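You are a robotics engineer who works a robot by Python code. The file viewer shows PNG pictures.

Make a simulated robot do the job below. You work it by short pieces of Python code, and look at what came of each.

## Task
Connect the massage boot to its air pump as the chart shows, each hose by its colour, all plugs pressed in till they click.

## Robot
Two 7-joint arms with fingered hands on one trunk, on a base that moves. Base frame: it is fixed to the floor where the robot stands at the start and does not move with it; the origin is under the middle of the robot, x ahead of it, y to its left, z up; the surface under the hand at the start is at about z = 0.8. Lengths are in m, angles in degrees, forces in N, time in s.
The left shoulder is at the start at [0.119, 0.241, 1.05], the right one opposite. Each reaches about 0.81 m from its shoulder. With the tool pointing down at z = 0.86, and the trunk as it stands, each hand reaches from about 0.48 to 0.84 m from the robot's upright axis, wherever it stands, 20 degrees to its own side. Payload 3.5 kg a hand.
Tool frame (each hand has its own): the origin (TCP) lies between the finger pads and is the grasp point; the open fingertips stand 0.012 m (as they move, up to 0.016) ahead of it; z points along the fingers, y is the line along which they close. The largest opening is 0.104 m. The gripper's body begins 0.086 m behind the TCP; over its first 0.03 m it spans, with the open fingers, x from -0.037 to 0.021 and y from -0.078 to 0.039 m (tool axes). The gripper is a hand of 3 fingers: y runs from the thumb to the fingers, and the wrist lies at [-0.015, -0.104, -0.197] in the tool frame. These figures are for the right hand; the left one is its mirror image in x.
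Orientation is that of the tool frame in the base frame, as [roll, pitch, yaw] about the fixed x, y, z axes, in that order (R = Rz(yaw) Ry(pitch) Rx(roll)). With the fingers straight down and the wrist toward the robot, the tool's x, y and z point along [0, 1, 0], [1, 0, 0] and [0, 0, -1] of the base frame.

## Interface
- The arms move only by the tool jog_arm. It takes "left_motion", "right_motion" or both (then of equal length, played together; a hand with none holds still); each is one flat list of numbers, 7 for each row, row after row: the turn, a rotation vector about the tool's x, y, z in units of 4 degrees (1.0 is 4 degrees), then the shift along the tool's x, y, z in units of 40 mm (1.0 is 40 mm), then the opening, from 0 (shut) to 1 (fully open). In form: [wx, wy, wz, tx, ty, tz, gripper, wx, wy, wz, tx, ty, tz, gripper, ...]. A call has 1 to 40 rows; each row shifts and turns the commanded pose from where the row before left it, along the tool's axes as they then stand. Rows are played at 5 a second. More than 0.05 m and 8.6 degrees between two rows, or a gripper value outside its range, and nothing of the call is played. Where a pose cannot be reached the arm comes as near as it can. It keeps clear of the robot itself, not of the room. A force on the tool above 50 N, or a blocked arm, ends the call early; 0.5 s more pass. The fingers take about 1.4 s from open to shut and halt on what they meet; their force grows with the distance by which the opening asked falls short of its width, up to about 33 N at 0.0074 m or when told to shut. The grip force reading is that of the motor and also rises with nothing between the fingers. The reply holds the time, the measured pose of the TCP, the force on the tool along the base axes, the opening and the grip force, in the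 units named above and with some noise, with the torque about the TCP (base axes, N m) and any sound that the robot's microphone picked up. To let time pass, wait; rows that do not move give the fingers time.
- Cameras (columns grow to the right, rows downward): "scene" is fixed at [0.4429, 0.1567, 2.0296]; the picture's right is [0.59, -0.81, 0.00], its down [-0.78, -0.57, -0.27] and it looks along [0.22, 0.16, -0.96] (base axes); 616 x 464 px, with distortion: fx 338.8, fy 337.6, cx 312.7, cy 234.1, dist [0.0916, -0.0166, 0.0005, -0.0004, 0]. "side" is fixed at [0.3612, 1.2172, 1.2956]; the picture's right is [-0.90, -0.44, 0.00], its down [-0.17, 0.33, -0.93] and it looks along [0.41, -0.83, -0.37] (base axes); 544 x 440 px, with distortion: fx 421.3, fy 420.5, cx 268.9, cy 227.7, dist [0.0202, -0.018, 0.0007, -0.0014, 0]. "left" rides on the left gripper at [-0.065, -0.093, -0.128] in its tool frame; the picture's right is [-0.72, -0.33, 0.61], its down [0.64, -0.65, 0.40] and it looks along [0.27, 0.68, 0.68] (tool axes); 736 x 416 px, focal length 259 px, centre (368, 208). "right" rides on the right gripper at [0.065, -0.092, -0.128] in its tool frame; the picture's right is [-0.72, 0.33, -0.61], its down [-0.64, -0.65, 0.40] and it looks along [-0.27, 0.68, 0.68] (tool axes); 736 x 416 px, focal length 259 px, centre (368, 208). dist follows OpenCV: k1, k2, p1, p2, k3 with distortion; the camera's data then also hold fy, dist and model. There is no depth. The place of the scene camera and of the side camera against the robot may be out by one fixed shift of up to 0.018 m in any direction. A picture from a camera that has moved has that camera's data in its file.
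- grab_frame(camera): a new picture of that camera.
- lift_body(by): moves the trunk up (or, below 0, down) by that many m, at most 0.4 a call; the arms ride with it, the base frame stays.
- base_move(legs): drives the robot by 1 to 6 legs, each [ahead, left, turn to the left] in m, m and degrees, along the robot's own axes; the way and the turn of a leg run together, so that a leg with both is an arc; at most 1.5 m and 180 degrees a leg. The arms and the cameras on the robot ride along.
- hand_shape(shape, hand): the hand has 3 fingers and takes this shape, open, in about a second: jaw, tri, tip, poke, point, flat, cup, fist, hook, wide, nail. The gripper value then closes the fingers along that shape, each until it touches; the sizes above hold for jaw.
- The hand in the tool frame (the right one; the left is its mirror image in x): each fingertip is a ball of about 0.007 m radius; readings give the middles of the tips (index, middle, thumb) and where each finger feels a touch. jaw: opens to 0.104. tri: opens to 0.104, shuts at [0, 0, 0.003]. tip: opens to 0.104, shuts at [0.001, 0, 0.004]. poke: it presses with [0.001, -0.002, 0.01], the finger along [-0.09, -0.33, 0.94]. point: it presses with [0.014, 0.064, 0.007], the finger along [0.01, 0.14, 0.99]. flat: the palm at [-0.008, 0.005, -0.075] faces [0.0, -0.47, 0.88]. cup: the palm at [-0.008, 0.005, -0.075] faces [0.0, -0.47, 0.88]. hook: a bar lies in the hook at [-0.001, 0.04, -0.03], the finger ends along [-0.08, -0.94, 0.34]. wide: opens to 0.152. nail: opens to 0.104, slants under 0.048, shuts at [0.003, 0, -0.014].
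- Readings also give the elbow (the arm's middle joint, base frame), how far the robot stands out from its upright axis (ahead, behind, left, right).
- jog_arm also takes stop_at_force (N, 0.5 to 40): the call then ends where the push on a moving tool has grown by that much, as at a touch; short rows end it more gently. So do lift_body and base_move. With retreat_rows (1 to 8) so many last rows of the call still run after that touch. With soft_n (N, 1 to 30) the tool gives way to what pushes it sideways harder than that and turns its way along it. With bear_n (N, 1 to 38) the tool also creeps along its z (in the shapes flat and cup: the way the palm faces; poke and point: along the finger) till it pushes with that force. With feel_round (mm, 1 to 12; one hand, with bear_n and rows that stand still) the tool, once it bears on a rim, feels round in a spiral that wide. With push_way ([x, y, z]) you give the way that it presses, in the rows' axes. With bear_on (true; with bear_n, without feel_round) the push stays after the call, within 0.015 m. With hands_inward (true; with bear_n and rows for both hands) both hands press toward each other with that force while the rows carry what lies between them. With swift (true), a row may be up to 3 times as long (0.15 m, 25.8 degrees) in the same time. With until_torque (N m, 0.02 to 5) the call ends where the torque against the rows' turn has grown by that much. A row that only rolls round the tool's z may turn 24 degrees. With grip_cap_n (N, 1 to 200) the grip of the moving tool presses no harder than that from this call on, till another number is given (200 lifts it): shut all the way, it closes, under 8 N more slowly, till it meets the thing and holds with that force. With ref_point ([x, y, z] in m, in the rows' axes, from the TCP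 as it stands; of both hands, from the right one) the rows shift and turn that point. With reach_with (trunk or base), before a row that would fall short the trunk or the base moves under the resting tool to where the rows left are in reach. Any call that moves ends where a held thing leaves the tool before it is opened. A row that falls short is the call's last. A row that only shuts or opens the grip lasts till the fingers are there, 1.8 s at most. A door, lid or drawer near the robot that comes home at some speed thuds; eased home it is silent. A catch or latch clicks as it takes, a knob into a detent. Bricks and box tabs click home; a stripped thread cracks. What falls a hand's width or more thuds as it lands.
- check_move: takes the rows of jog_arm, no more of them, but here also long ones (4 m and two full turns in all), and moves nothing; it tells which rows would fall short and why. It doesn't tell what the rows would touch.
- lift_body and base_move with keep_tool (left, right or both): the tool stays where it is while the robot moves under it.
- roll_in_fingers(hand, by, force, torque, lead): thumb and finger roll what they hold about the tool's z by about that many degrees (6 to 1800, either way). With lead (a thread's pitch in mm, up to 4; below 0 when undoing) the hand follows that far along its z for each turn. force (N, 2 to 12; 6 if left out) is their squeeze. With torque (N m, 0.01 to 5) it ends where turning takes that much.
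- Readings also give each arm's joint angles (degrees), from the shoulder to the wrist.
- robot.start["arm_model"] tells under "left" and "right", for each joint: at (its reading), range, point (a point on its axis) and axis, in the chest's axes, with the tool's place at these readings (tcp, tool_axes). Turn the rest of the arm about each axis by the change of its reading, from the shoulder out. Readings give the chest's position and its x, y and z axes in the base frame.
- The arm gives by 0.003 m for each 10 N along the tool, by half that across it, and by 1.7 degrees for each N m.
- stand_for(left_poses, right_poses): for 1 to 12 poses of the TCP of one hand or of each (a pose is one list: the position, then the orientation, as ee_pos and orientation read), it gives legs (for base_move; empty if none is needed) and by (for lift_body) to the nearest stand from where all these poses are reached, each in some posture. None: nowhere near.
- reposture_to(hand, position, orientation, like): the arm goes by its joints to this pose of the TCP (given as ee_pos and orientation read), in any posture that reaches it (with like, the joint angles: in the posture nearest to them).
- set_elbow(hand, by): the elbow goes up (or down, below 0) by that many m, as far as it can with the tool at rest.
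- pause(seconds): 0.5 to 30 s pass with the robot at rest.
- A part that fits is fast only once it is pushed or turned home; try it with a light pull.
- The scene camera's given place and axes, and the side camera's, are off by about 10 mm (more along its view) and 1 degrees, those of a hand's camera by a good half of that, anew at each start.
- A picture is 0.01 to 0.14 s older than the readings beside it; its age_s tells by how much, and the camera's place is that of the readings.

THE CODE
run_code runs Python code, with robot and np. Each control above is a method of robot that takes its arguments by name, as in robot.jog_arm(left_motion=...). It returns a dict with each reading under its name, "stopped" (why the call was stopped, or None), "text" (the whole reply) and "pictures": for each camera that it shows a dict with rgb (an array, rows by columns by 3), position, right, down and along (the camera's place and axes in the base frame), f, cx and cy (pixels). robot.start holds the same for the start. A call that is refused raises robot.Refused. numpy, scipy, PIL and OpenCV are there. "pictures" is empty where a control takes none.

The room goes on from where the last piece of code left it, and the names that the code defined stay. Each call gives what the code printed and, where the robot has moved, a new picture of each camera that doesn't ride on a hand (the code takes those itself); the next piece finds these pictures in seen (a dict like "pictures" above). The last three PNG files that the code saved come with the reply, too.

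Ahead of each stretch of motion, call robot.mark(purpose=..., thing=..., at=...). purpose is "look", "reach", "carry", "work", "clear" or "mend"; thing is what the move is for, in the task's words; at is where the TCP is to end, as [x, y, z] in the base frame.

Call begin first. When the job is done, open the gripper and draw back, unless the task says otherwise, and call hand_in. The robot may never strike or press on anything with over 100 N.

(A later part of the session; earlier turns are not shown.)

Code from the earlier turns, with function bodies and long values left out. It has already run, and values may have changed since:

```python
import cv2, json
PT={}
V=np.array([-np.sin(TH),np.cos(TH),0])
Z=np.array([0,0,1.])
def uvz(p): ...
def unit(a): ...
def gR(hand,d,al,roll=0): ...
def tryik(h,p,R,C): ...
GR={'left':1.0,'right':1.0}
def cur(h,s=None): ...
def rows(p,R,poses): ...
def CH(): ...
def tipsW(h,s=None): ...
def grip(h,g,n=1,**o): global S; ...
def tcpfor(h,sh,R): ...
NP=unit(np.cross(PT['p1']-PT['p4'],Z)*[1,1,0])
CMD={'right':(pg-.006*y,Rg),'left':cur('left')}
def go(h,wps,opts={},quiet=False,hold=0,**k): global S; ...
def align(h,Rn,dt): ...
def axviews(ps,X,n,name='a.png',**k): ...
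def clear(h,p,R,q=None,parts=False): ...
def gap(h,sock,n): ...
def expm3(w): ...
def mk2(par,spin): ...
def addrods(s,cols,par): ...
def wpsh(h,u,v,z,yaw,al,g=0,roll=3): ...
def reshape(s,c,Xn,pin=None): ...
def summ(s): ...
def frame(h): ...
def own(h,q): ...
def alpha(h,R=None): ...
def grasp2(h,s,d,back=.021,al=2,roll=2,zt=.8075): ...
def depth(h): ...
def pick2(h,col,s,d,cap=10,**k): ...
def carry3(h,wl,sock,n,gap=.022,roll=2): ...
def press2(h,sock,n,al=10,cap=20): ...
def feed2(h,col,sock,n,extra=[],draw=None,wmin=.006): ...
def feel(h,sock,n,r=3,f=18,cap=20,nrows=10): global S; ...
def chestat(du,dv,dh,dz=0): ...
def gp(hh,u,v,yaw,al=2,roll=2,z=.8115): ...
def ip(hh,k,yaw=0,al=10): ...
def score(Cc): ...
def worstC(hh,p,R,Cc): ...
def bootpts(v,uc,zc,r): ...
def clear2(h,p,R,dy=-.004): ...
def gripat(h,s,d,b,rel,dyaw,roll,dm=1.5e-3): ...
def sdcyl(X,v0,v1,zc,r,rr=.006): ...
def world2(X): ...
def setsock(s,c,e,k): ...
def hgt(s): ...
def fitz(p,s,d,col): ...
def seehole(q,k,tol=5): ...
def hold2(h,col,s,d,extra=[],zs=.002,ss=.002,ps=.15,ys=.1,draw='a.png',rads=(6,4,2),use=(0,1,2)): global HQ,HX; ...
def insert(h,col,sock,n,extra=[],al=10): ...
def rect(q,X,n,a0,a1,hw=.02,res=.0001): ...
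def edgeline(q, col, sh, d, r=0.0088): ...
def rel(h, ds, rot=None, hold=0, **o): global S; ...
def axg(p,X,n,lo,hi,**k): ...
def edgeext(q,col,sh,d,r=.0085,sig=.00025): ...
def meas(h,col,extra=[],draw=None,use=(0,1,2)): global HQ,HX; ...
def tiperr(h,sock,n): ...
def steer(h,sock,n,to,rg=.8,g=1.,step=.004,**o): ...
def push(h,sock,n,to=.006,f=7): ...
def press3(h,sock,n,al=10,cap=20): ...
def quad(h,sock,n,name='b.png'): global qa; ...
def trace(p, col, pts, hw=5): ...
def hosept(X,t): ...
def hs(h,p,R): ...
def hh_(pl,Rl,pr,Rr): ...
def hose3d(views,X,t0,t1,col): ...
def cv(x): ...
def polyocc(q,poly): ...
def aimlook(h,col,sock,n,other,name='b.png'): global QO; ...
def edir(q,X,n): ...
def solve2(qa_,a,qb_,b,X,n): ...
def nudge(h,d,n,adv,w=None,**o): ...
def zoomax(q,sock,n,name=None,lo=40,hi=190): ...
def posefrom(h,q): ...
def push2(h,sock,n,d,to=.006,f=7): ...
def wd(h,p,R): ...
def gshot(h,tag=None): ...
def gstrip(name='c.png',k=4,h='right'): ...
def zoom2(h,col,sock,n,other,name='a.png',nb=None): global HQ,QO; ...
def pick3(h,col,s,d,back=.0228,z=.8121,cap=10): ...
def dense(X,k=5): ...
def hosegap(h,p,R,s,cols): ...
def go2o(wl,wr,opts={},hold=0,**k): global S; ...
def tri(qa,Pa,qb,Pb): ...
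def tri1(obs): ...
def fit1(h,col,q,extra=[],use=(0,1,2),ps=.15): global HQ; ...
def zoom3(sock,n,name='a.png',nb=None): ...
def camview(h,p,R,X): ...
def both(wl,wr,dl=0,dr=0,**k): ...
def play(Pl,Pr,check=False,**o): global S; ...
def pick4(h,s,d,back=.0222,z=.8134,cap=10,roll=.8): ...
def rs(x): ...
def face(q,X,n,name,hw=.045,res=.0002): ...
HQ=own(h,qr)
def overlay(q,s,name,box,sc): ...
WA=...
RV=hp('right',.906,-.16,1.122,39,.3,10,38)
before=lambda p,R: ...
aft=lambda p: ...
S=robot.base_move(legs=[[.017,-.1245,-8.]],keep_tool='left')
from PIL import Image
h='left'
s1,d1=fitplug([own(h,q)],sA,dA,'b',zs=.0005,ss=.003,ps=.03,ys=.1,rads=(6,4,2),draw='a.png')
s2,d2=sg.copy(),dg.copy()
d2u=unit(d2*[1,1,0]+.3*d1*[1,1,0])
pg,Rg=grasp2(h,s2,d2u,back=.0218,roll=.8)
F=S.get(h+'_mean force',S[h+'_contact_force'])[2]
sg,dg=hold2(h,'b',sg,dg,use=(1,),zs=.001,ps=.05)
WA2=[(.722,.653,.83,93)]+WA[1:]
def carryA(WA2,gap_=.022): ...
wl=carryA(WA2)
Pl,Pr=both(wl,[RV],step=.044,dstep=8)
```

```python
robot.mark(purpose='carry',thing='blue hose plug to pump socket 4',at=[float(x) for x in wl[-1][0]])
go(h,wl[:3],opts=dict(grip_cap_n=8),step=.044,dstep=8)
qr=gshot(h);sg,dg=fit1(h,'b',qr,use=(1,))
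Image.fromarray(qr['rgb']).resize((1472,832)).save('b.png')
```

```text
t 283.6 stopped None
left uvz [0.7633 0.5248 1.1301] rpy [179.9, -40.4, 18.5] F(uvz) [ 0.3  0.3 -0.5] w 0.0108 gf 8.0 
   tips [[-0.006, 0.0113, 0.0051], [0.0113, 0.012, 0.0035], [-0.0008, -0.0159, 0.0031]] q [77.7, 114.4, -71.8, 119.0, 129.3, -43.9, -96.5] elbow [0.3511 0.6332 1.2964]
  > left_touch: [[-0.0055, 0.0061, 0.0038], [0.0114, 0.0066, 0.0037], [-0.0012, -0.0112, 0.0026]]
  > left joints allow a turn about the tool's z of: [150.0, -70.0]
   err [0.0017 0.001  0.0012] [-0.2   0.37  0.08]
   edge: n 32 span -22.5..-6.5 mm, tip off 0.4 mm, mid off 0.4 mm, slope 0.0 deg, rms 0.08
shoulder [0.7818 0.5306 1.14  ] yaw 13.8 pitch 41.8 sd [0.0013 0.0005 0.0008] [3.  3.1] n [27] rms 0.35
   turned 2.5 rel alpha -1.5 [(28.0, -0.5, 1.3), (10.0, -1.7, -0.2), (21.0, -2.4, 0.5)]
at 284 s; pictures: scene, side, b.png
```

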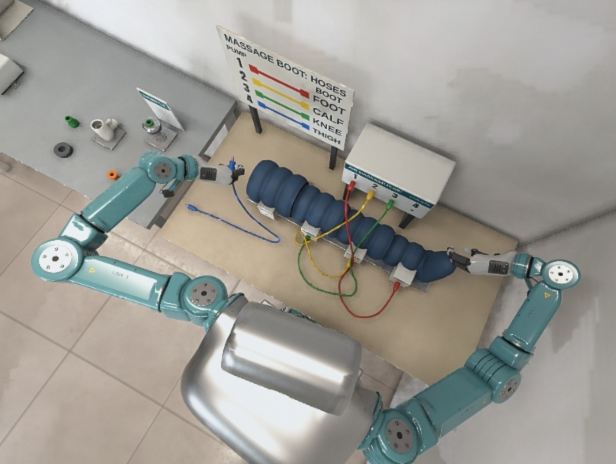

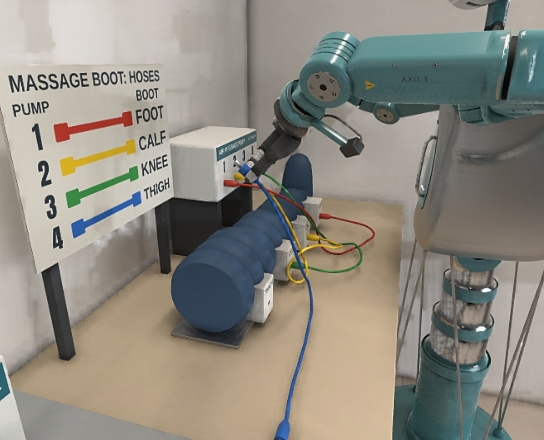

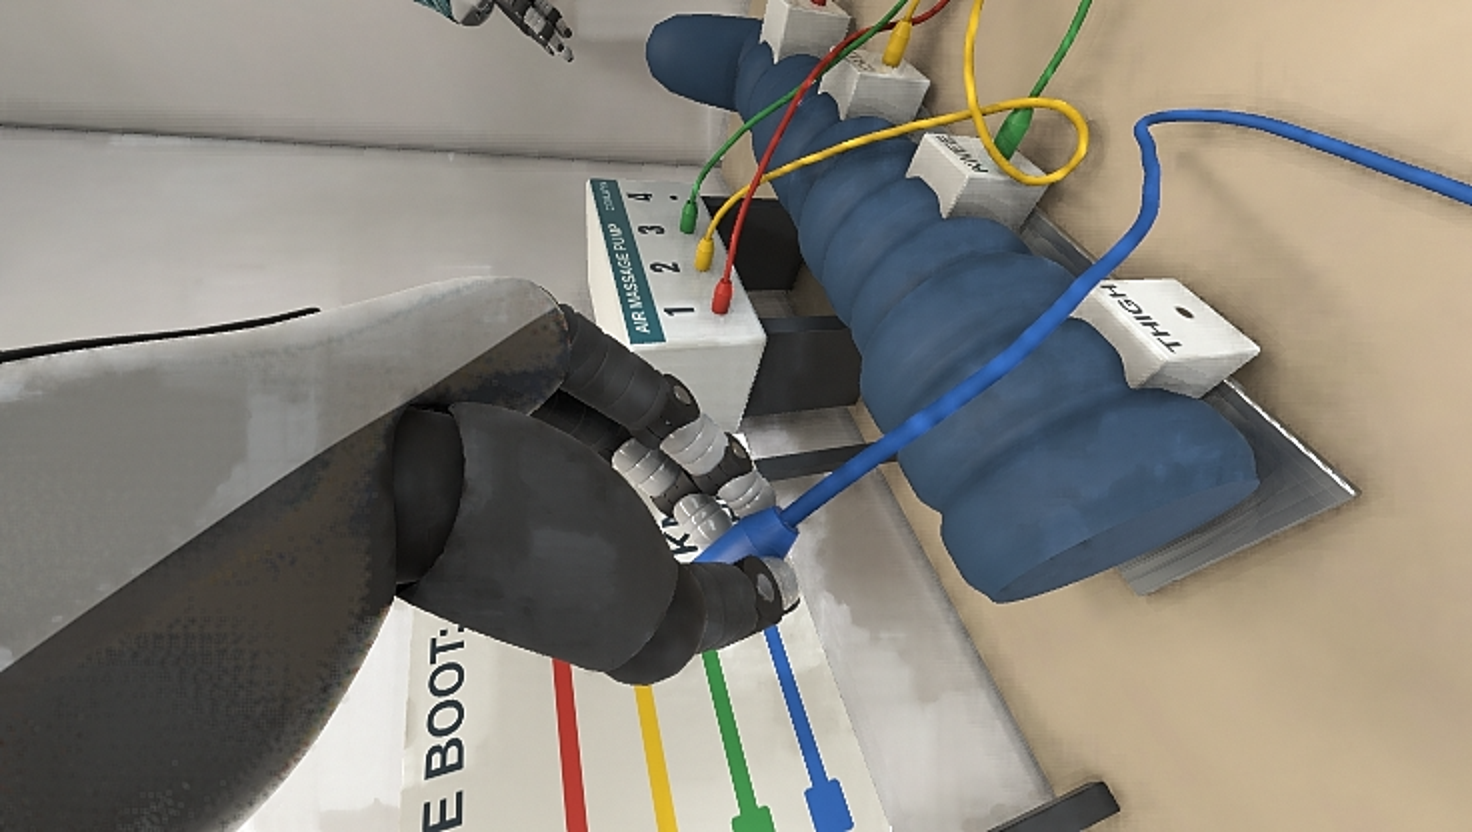

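```python
sc=seen['scene']
Image.fromarray(sc['rgb']).crop((140,130,340,290)).resize((1200,960),Image.BICUBIC).save('a.png')
def onplane(p,px,z):
    K=np.array([[p['f'],0,p['cx']],[0,p.get('fy',p['f']),p['cy']],[0,0,1]]);x=cv2.undistortPoints(np.array([[px]],float),K,np.array(p.get('dist',[0]*5),float))[0,0]
    d=np.array(p['right'])*x[0]+np.array(p['down'])*x[1]+np.array(p['along']);o=np.array(p['position']);return o+d*(z-o[2])/d[2]
for px in [(190,207),(279,240),(213,212),(222,198)]: print(uvz(onplane(sc,px,.809)))
print(uvz(onplane(seen['side'],(283,431),.809)),uvz(onplane(seen['side'],(280,390),.809)))
```

```text
[0.6418 0.7097 0.809 ]
[0.6845 0.3498 0.809 ]
[0.6648 0.6235 0.809 ]
[0.729  0.6237 0.809 ]
[0.6524 0.7232 0.809 ] [0.6789 0.6493 0.809 ]
at 284 s; pictures: a.png
```

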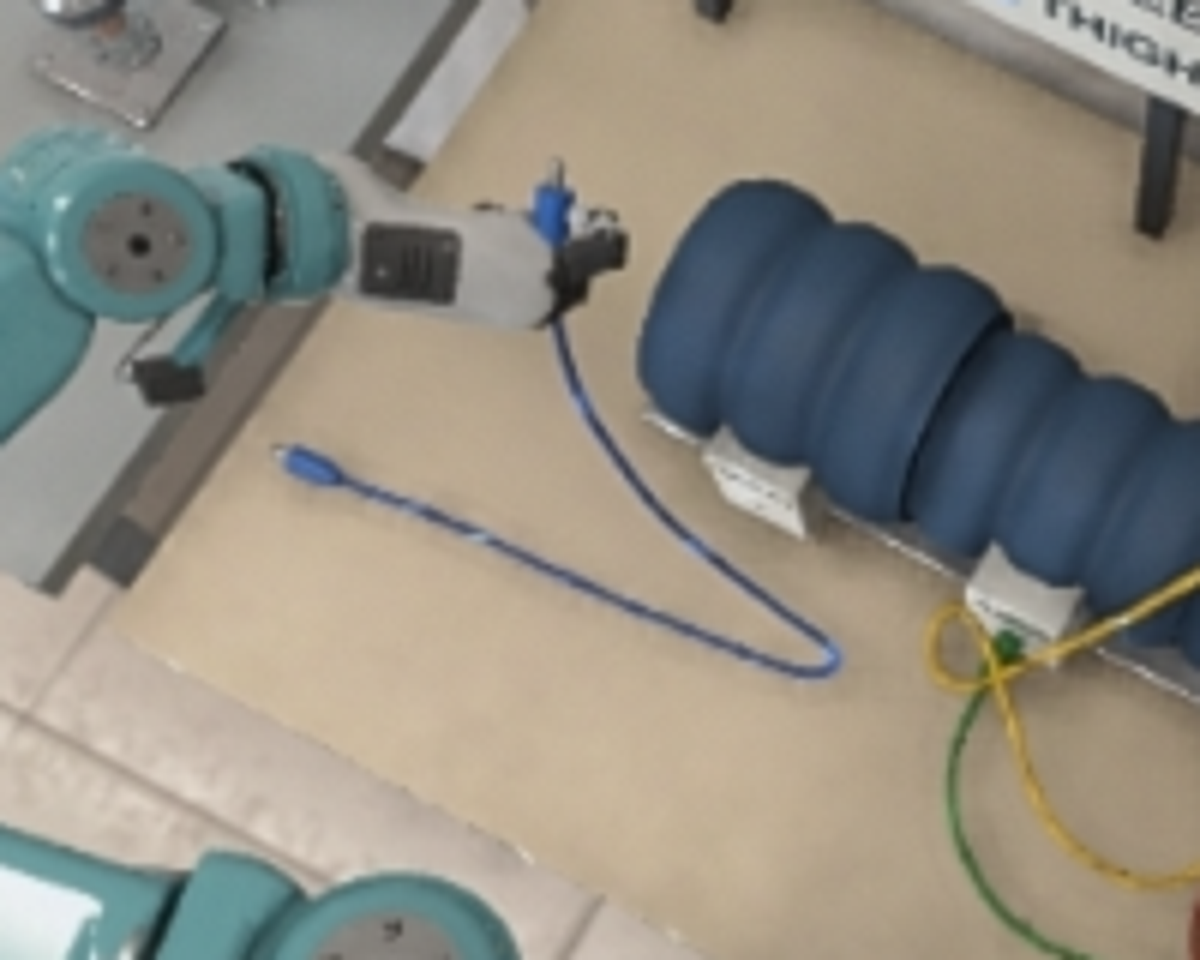

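```python
wl=carryA(WA2[3:])
Pl,Pr=both(wl,[RV],step=.044,dstep=8)
r=dict(left_motion=rows(*CMD['left'],Pl),right_motion=rows(*CMD['right'],Pr));t=robot.check_move(**r)['text'].split('\n')[0];print(len(Pl),t)
if t.startswith('every'):
    play(Pl,Pr)
    qr=gshot(h);QO=frame('right');sg,dg=fit1(h,'b',qr,use=(1,))
    print('gap',gap(h,'p4',NP),tiperr(h,'p4',NP)[0].round(4),uvz(dg))
    zoom3('p4',NP);axviews([HQ,QO],PT['p4'],NP,'b.png',a0=-.07,a1=.01);gstrip(h=h,k=2)
```

```text
26 every row is in reach
t 289.7 stopped None
left uvz [ 0.9098 -0.0093  1.0134] rpy [-179.9, -0.5, 5.8] F(uvz) [-0.7  0.2 -0.2] w 0.0108 gf 7.7 
   tips [[-0.006, 0.0113, 0.0051], [0.0113, 0.012, 0.0035], [-0.0006, -0.0155, 0.0027]] q [88.8, -4.0, -84.6, 32.5, 112.0, -65.2, -57.7] elbow [0.7056 0.2613 1.224 ]
right uvz [ 0.9078 -0.1611  1.1216] rpy [167.7, 37.1, -140.2] F(uvz) [ 0.4 -0.4  0.3] w 0.0317 gf 0.1 
   tips [[0.0064, 0.0222, 0.0046], [-0.0107, 0.0235, 0.0039], [-0.0001, -0.0222, 0.003]] q [84.5, 22.6, -36.6, 29.7, -77.9, 108.2, 49.3] elbow [ 0.6358 -0.2677  1.2271]
  > left_touch: [[-0.0043, 0.0053, 0.0047], [0.0113, 0.0061, 0.0044], [0.0003, -0.0112, 0.0036]]
  > left joints allow a turn about the tool's z of: [0.0, -130.0]
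  > right joints allow a turn about the tool's z of: [100.0, -10.0]
   edge: n 33 span -22.5..-6.5 mm, tip off 0.6 mm, mid off 0.4 mm, slope 0.4 deg, rms 0.05
shoulder [ 0.9316 -0.0081  1.0091] yaw -1.0 pitch 4.0 sd [0.0006 0.0008 0.0011] [2.2 3.5] n [34] rms 0.30
   turned 2.3 rel alpha -3.5 [(28.0, -1.1, 0.4), (11.0, -1.7, -0.9), (22.0, -3.2, -0.9)]
gap 0.022408469493738523 [-0.0002  0.0011  0.0008] [ 0.9974 -0.0166  0.07  ]
at 290 s; pictures: scene, side, a.png, b.png, c.png
```

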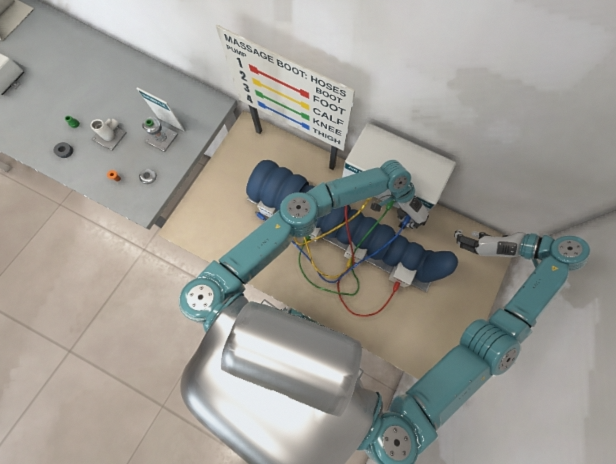

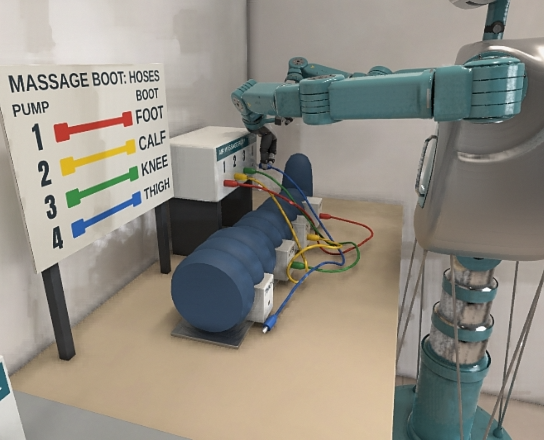

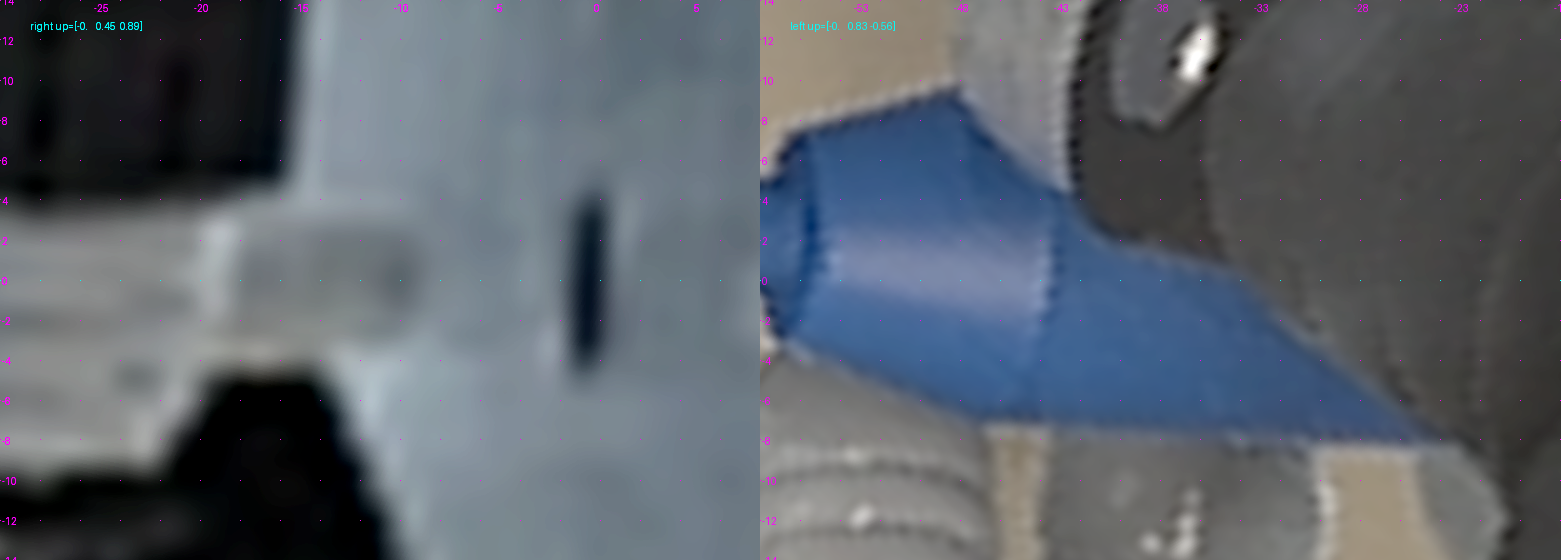

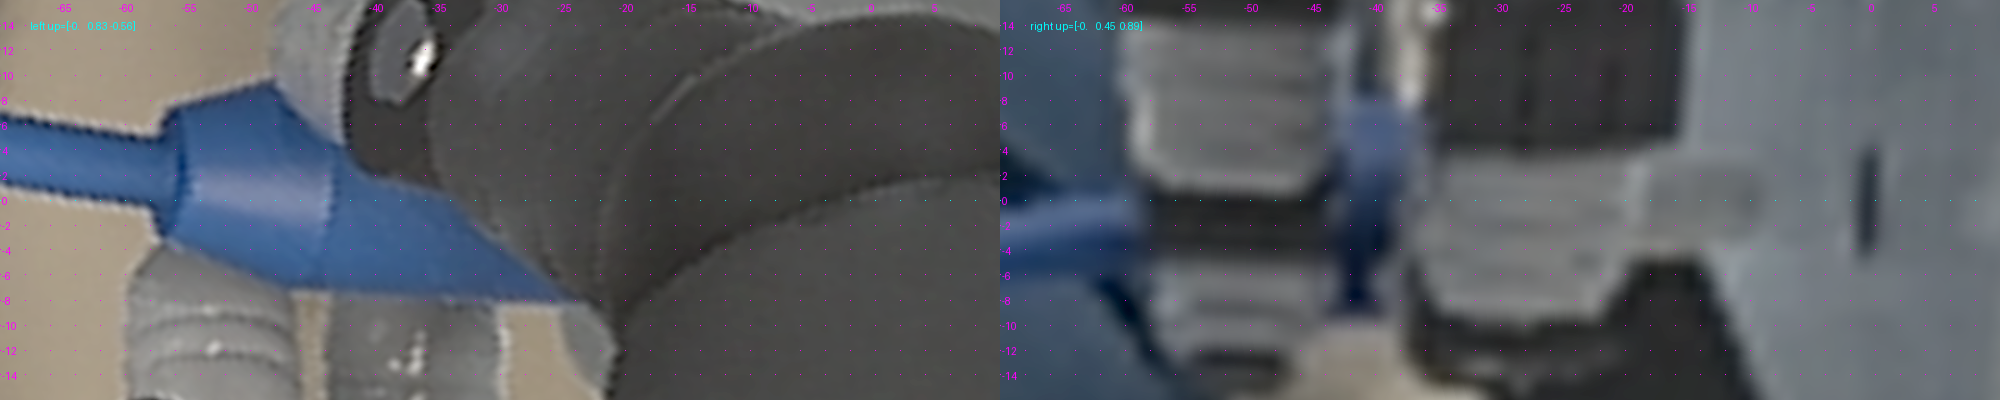

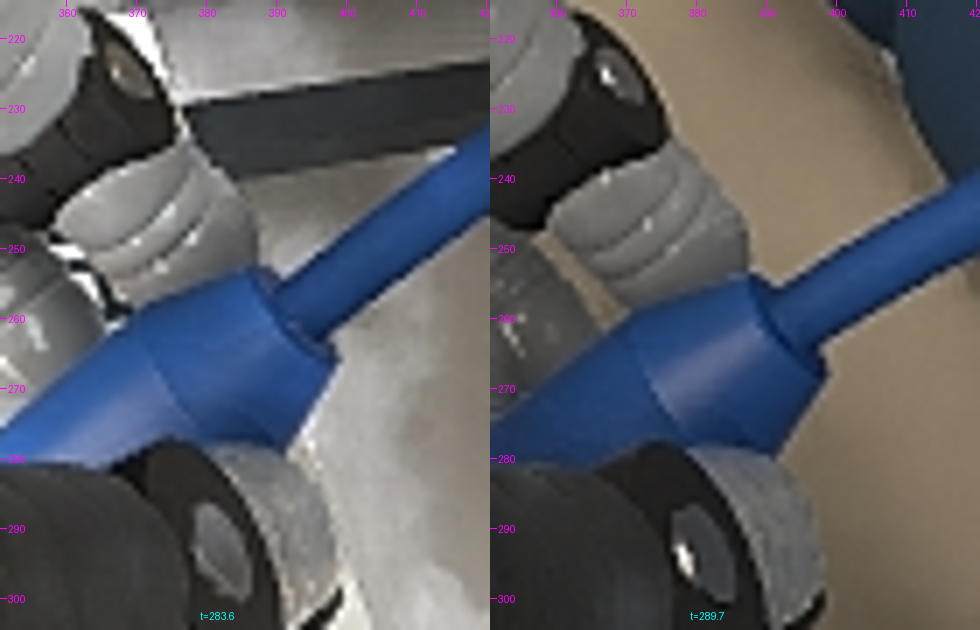

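```python
robot.mark(purpose='work',thing='blue hose plug into pump socket 4',at=[float(x) for x in cur(h)[0]+.022*NP])
d=solve2(QO,-.4,HQ,.1,PT['p4'],NP);print(uvz(d))
rel(h,[d+.001*NP]+[.0038*NP]*3,stop_at_force=6)
qr=gshot(h);QO=frame('right');sg,dg=fit1(h,'b',qr,use=(1,))
print('gap',gap(h,'p4',NP),tiperr(h,'p4',NP)[0].round(4),uvz(dg))
zoom3('p4',NP);axviews([HQ,QO],PT['p4'],NP,'b.png',a0=-.07,a1=.01);gstrip(h=h,k=2)
```

```text
[ 0.     -0.0001 -0.0004]
t 291.0 stopped None
left uvz [ 0.9208 -0.0086  1.0125] rpy [-180.0, -0.3, 5.7] F(uvz) [ 0.3 -0.1 -0.6] w 0.0135 gf 7.3 
   tips [[-0.0056, 0.0103, 0.0029], [0.0105, 0.0123, 0.0029], [-0.0006, -0.0171, 0.0027]] q [89.1, -13.0, -78.6, 12.8, 110.1, -70.4, -68.0] elbow [0.6895 0.2172 1.2317]
  > left_touch: [[-0.0047, 0.0055, 0.0031], [0.0111, 0.0062, 0.0031], [0.0006, -0.0108, 0.0027]]
  > left joints allow a turn about the tool's z of: [0.0, 0.0]
   moved [ 0.011   0.0007 -0.0009]
   edge: n 33 span -22.5..-6.5 mm, tip off 0.2 mm, mid off 0.3 mm, slope -0.3 deg, rms 0.05
shoulder [ 0.943  -0.0075  1.0079] yaw -0.8 pitch 3.1 sd [0.0006 0.0008 0.0013] [2.3 3.5] n [35] rms 0.31
   turned 0.8 rel alpha -2.8 [(28.0, -3.2, -0.2), (12.0, -2.4, -0.2), (22.0, -3.1, 0.0)]
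gap 0.011004879893859133 [-0.0001  0.0005  0.0022] [ 0.9984 -0.0144  0.0538]
at 291 s; pictures: scene, side, a.png, b.png, c.png
```

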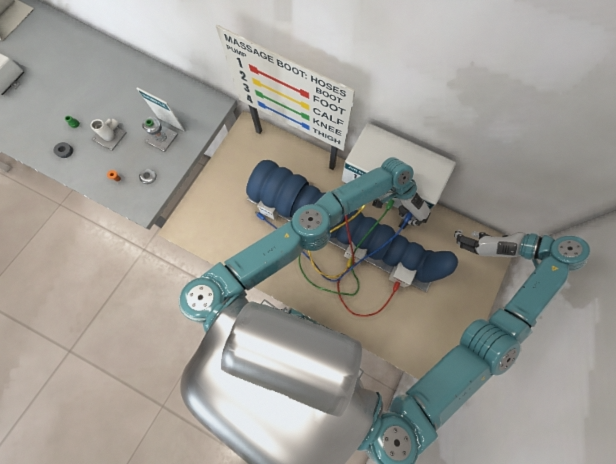

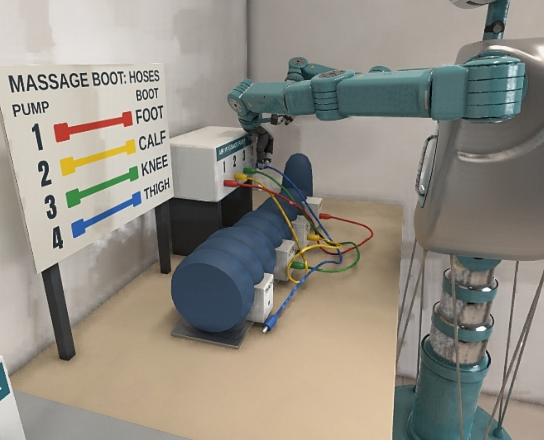

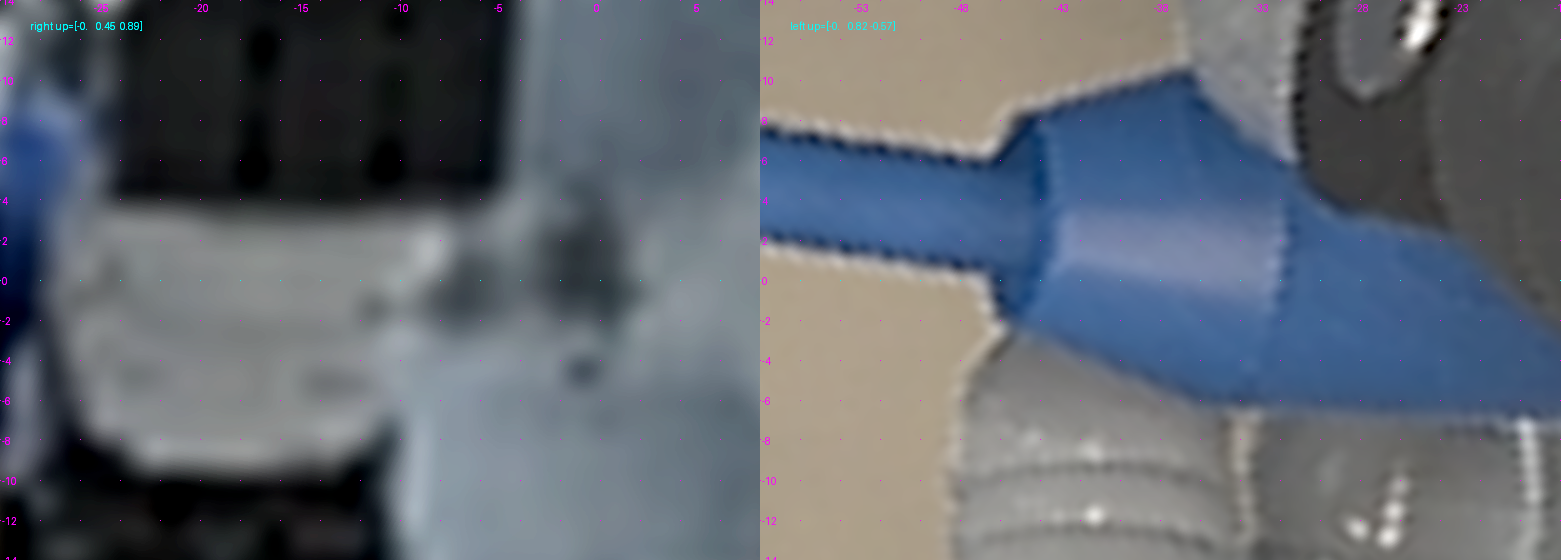

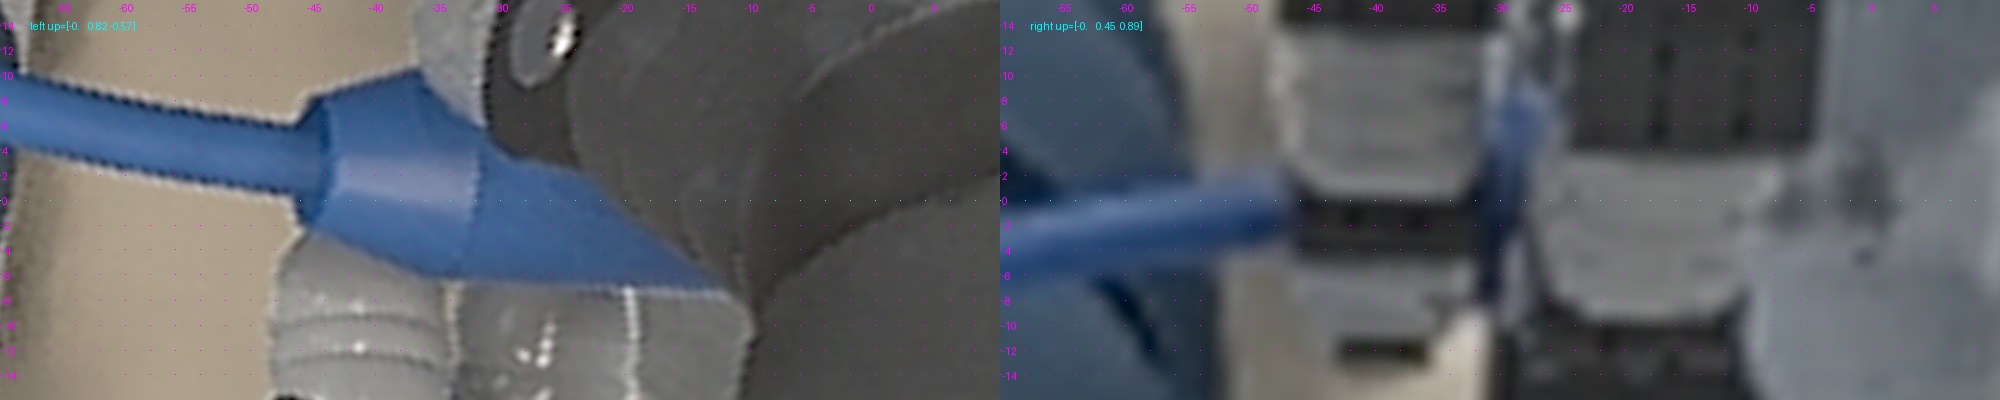

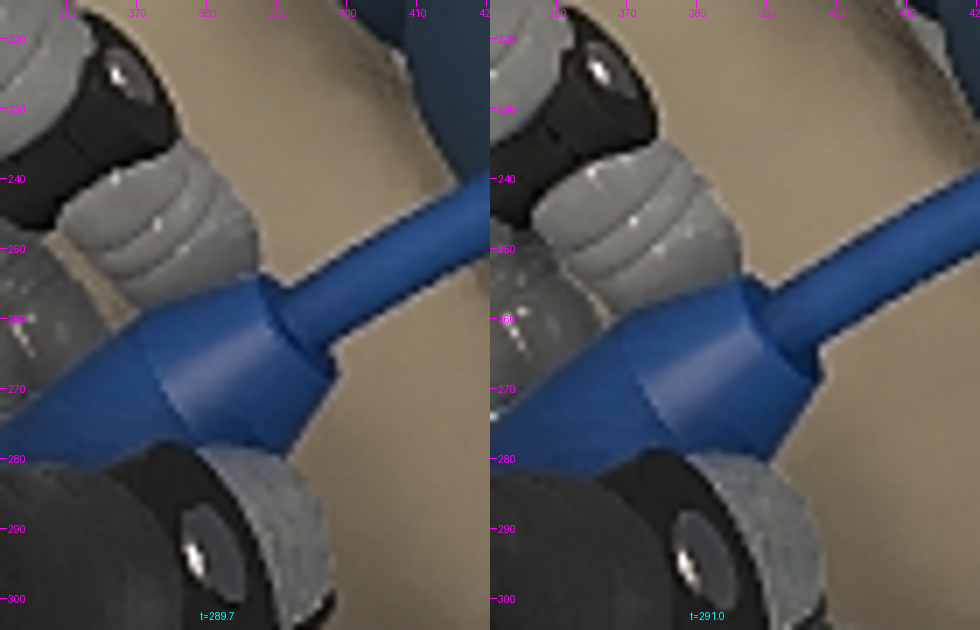

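```python
w=-V*np.radians(2.4)
ds=[.0015*NP+.0008*Z,.002*NP+.0007*Z,.002*NP+.0003*Z,.002*NP]
p,R=cur(h);r=[];R_=R.copy()
for d_ in ds+[.003*NP]*4:
    w_=w if len(r)<28 else np.zeros(3);r+=list(np.degrees(R_.T@w_)/4)+list(R_.T@d_/.04)+[0];R_=expm3(w_)@R_
t=robot.check_move(left_motion=[float(x) for x in r])['text'].split('\n')[0];print(t,alpha(h,R_))
if t.startswith('every'):
    rel(h,ds,[w]*4,stop_at_force=12,grip_cap_n=10)
    qr=gshot(h);QO=frame('right');sg,dg=fit1(h,'b',qr,use=(1,),ps=.25)
    print('gap',gap(h,'p4',NP),tiperr(h,'p4',NP)[0].round(4),uvz(dg),alpha(h))
    zoom3('p4',NP);axviews([HQ,QO],PT['p4'],NP,'b.png',a0=-.07,a1=.01);gstrip(h=h,k=2)
```

```text
every row is in reach 9.889627603216326
t 292.3 stopped None
left uvz [ 0.9275 -0.0102  1.0153] rpy [-179.7, -9.8, 5.6] F(uvz) [-5.2 -0.9 -1.7] w 0.0128 gf 10.3 
   tips [[-0.007, 0.0117, 0.004], [0.0109, 0.0113, 0.0045], [-0.0017, -0.0156, 0.0032]] q [87.1, 0.4, -81.3, 43.3, 100.4, -58.6, -54.0] elbow [0.7073 0.2842 1.2195]
  > left_touch: [[-0.0054, 0.0054, 0.0044], [0.0101, 0.0062, 0.0047], [-0.0015, -0.0106, 0.003]]
  > left joints allow a turn about the tool's z of: [10.0, -130.0]
   moved [ 0.0066 -0.0016  0.0028]
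   edge: n 31 span -22.5..-6.5 mm, tip off -1.5 mm, mid off -0.3 mm, slope -2.2 deg, rms 0.18
shoulder [ 0.949  -0.0073  1.0108] yaw 6.7 pitch 6.2 sd [0.0007 0.0009 0.0012] [2.5 3.3] n [32] rms 0.23
   turned 9.8 rel alpha 3.5 [(30.0, -2.3, -0.4), (12.0, -2.9, -0.2), (20.0, -3.7, 0.2)]
gap 0.00504029257469709 [ 0.0002 -0.0016 -0.0014] [0.9874 0.1158 0.1081] 9.800000000000002
at 293 s; pictures: scene, side, a.png, b.png, c.png
```

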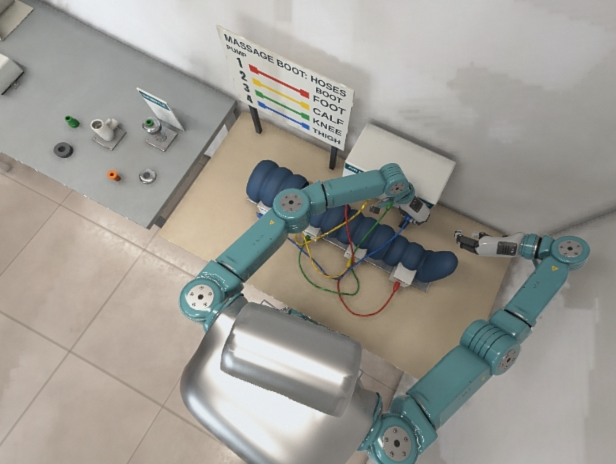

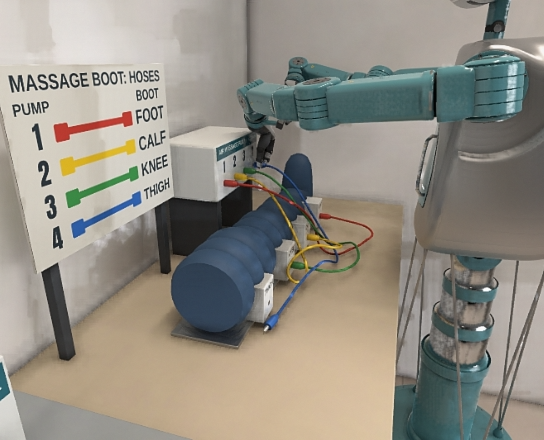

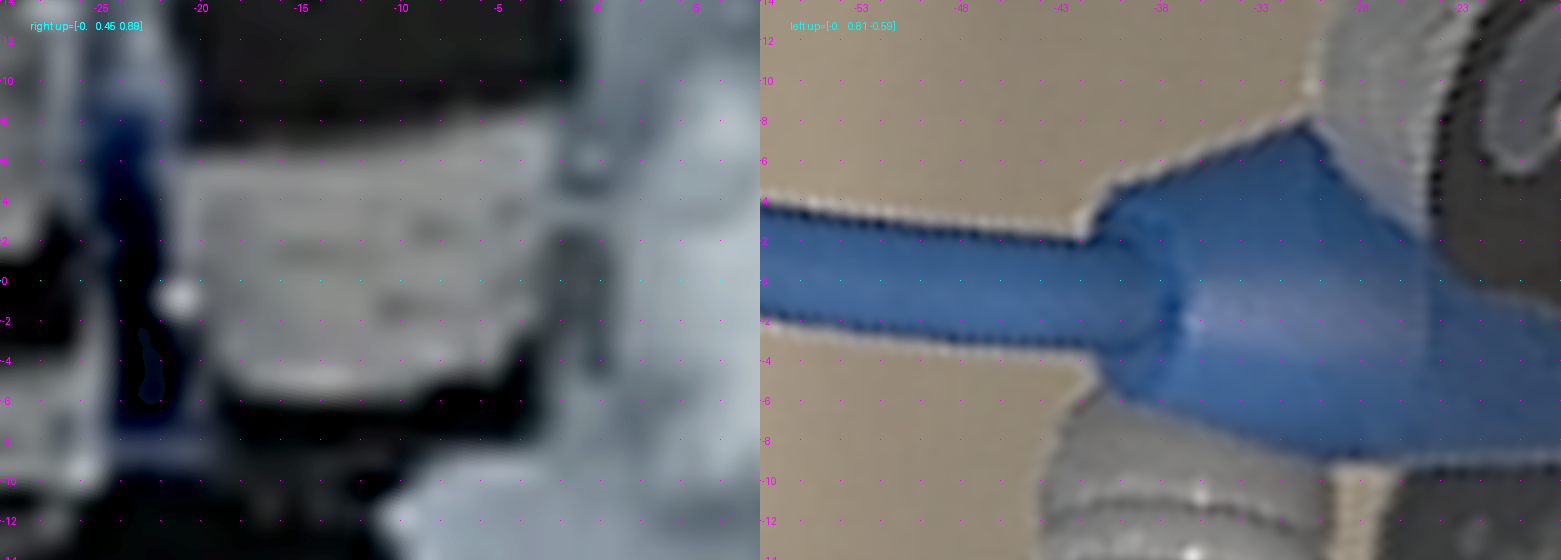

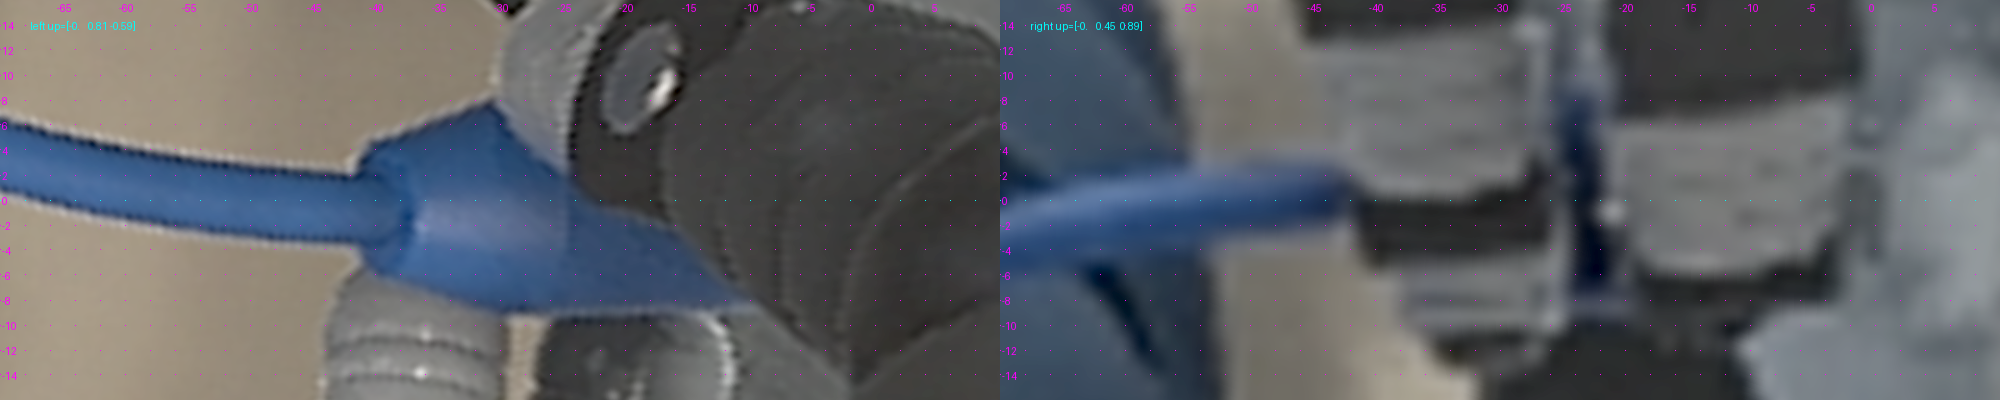

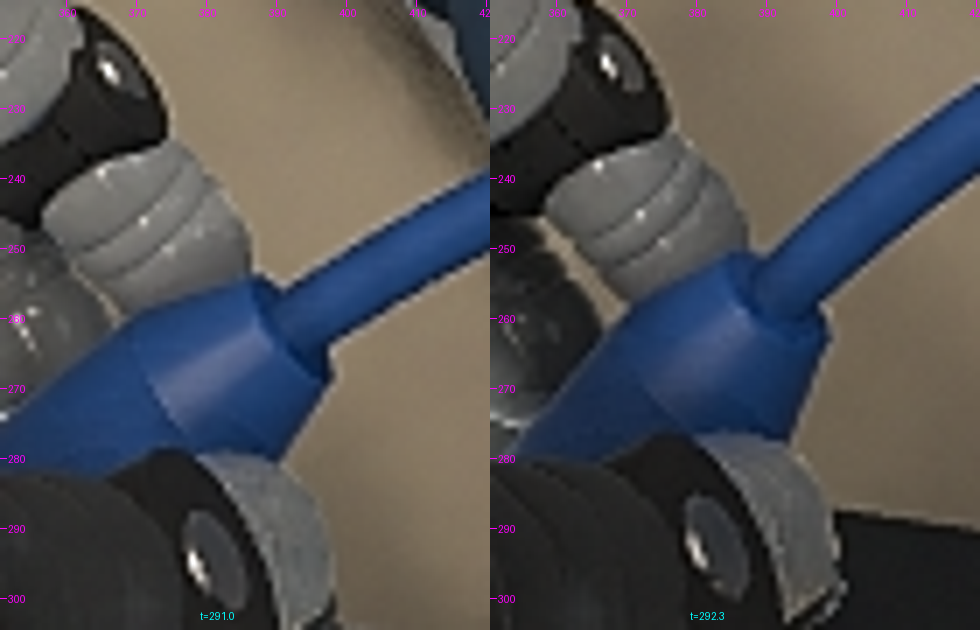

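```python
rel(h,[.002*NP+.0006*V,.003*NP+.0004*V,.003*NP,.0025*NP],stop_at_force=13,grip_cap_n=17)
qr=gshot(h);QO=frame('right')
zoom3('p4',NP);axviews([HQ:=own(h,qr),QO],PT['p4'],NP,'b.png',a0=-.07,a1=.01);gstrip(h=h,k=2)
```

```text
t 294.3 stopped stopped in row 4 (left hand): the force on the tool changed by as much as was asked; the commanded pose now lies on the row's line, as far along as the tool got
left uvz [ 0.9306 -0.012   1.0156] rpy [-179.6, -9.1, 5.0] F(uvz) [-7.4  2.   0. ] w 0.0112 gf 17.2 
   tips [[-0.0055, 0.0115, 0.0038], [0.011, 0.0101, 0.003], [-0.0029, -0.0148, 0.003]] q [87.0, -2.2, -80.0, 37.7, 101.2, -60.4, -57.6] elbow [0.7047 0.2715 1.2181]
  > left_touch: [[-0.0051, 0.007, 0.0036], [0.0102, 0.0056, 0.0045], [-0.0022, -0.0109, 0.0028]]
  > left joints allow a turn about the tool's z of: [0.0, -130.0]
  > stopped in row 4 (left hand): the force on the tool changed by as much as was asked; the commanded pose now lies on the row's line, as far along as the tool got
   moved [ 0.0032 -0.0018  0.0003]
at 295 s; pictures: scene, side, a.png, b.png, c.png
```

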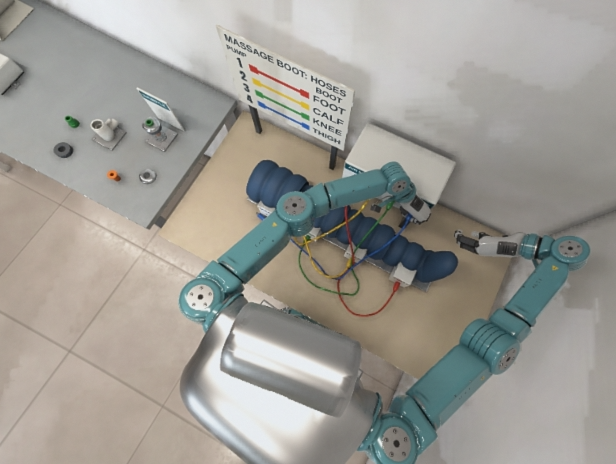

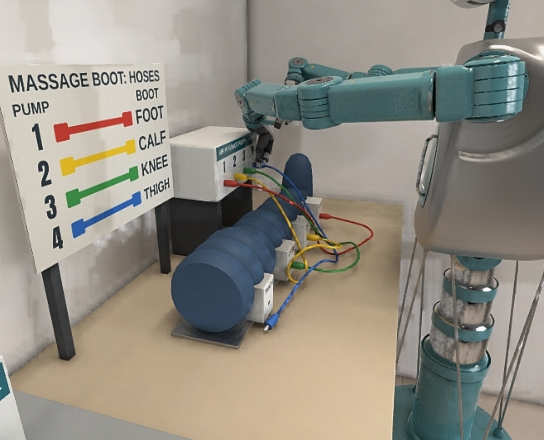

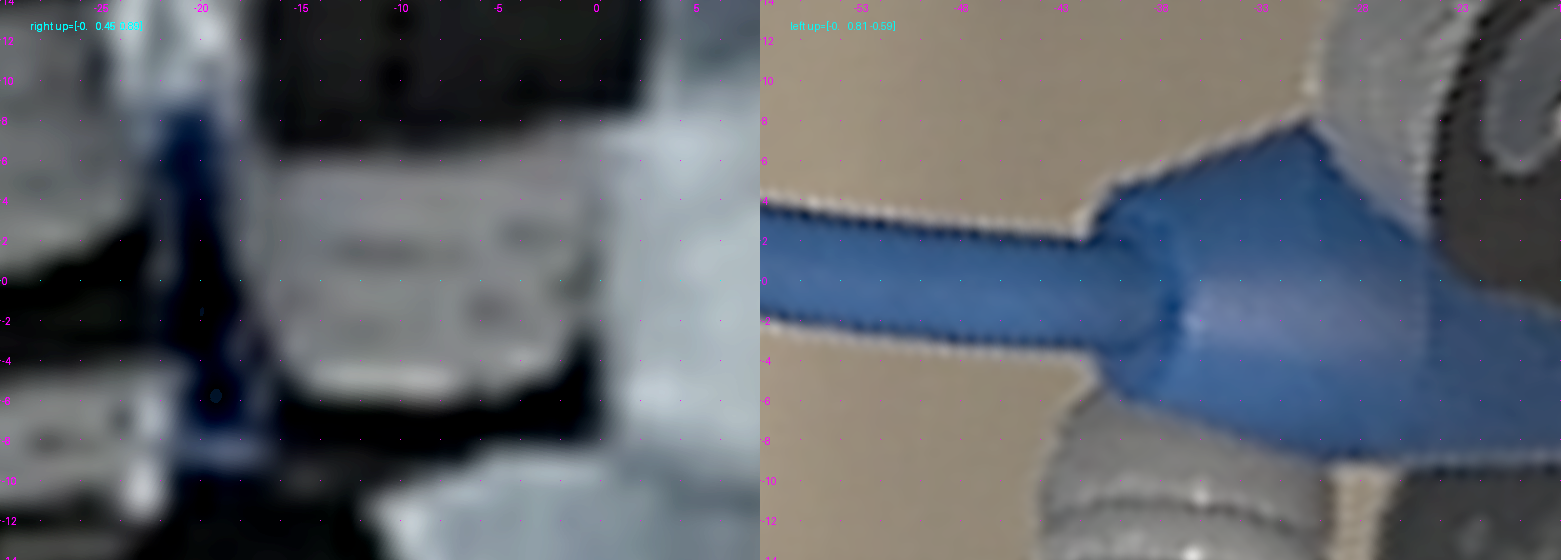

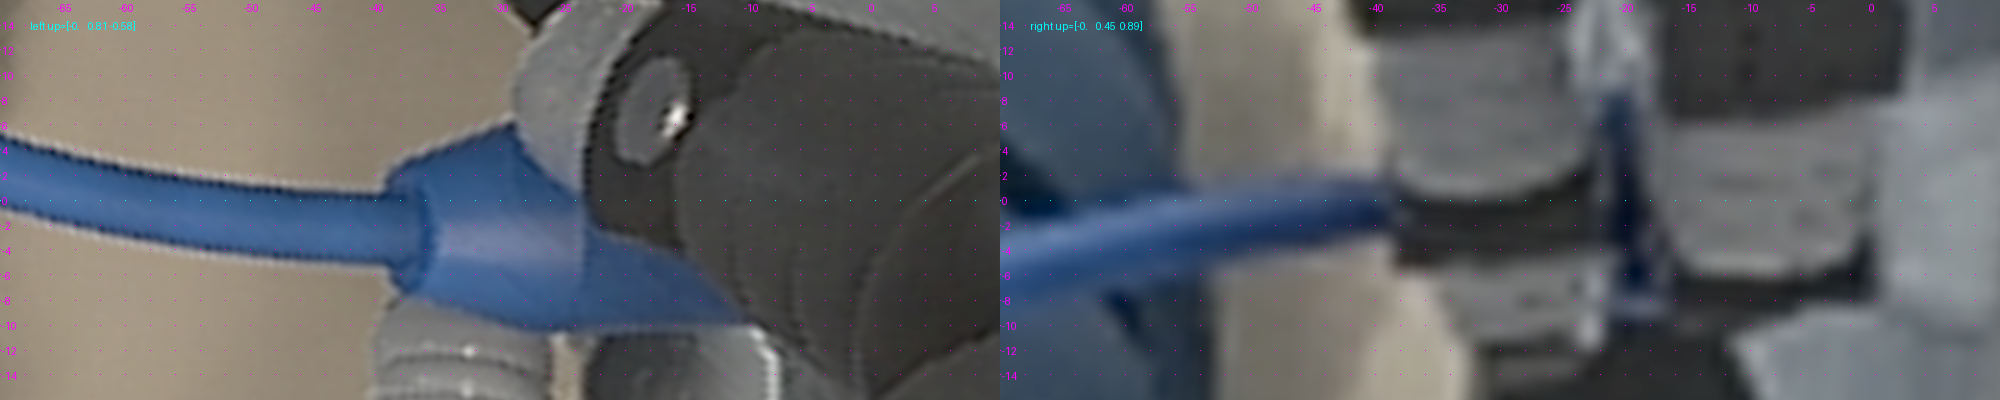

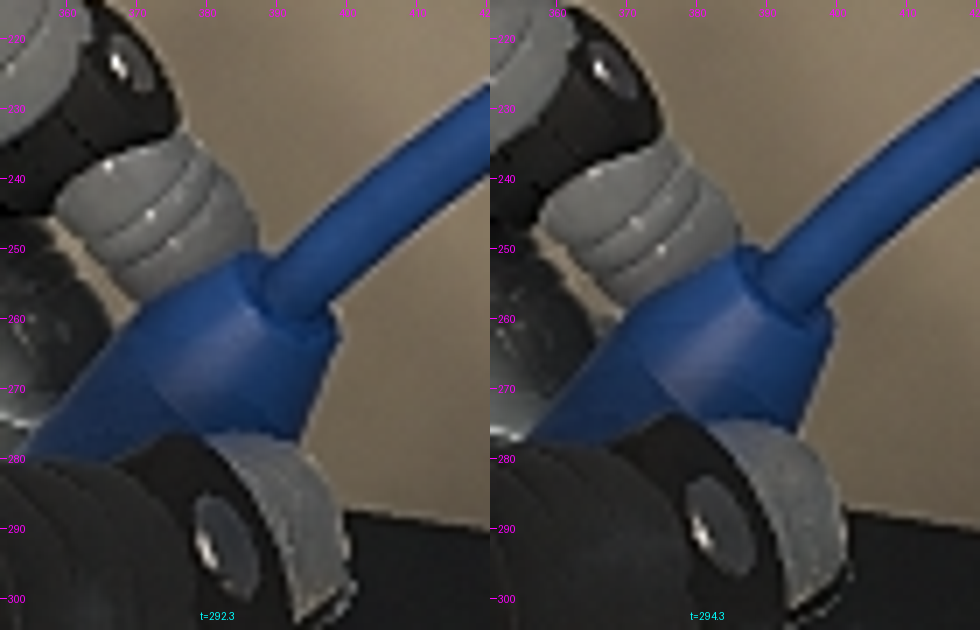

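```python
rel(h,[.001*NP+.002*V,.0025*NP+.001*V,.0025*NP+.0008*V,.0025*NP+.0005*V,.002*NP+.0003*V],stop_at_force=16)
qr=gshot(h);QO=frame('right');HQ=own(h,qr)
zoom3('p4',NP);axviews([HQ,QO],PT['p4'],NP,'b.png',a0=-.07,a1=.01);gstrip(h=h,k=2)
```

```text
t 296.8 stopped None
left uvz [ 0.936  -0.0095  1.0154] rpy [-179.7, -8.8, 4.7] F(uvz) [-17.1  -1.2  -1. ] w 0.0112 gf 17.1 
   tips [[-0.0062, 0.0118, 0.0042], [0.0106, 0.0109, 0.0027], [-0.0042, -0.0151, 0.0036]] q [87.2, -5.0, -78.5, 30.8, 102.5, -62.3, -62.3] elbow [0.7014 0.257  1.2203]
  > left_touch: [[-0.0054, 0.0078, 0.0041], [0.0098, 0.0059, 0.0035], [-0.0028, -0.0106, 0.0031]]
  > left joints allow a turn about the tool's z of: [0.0, -130.0]
  > heard: snap
   moved [ 0.0054  0.0024 -0.0002]
at 297 s; pictures: scene, side, a.png, b.png, c.png
```

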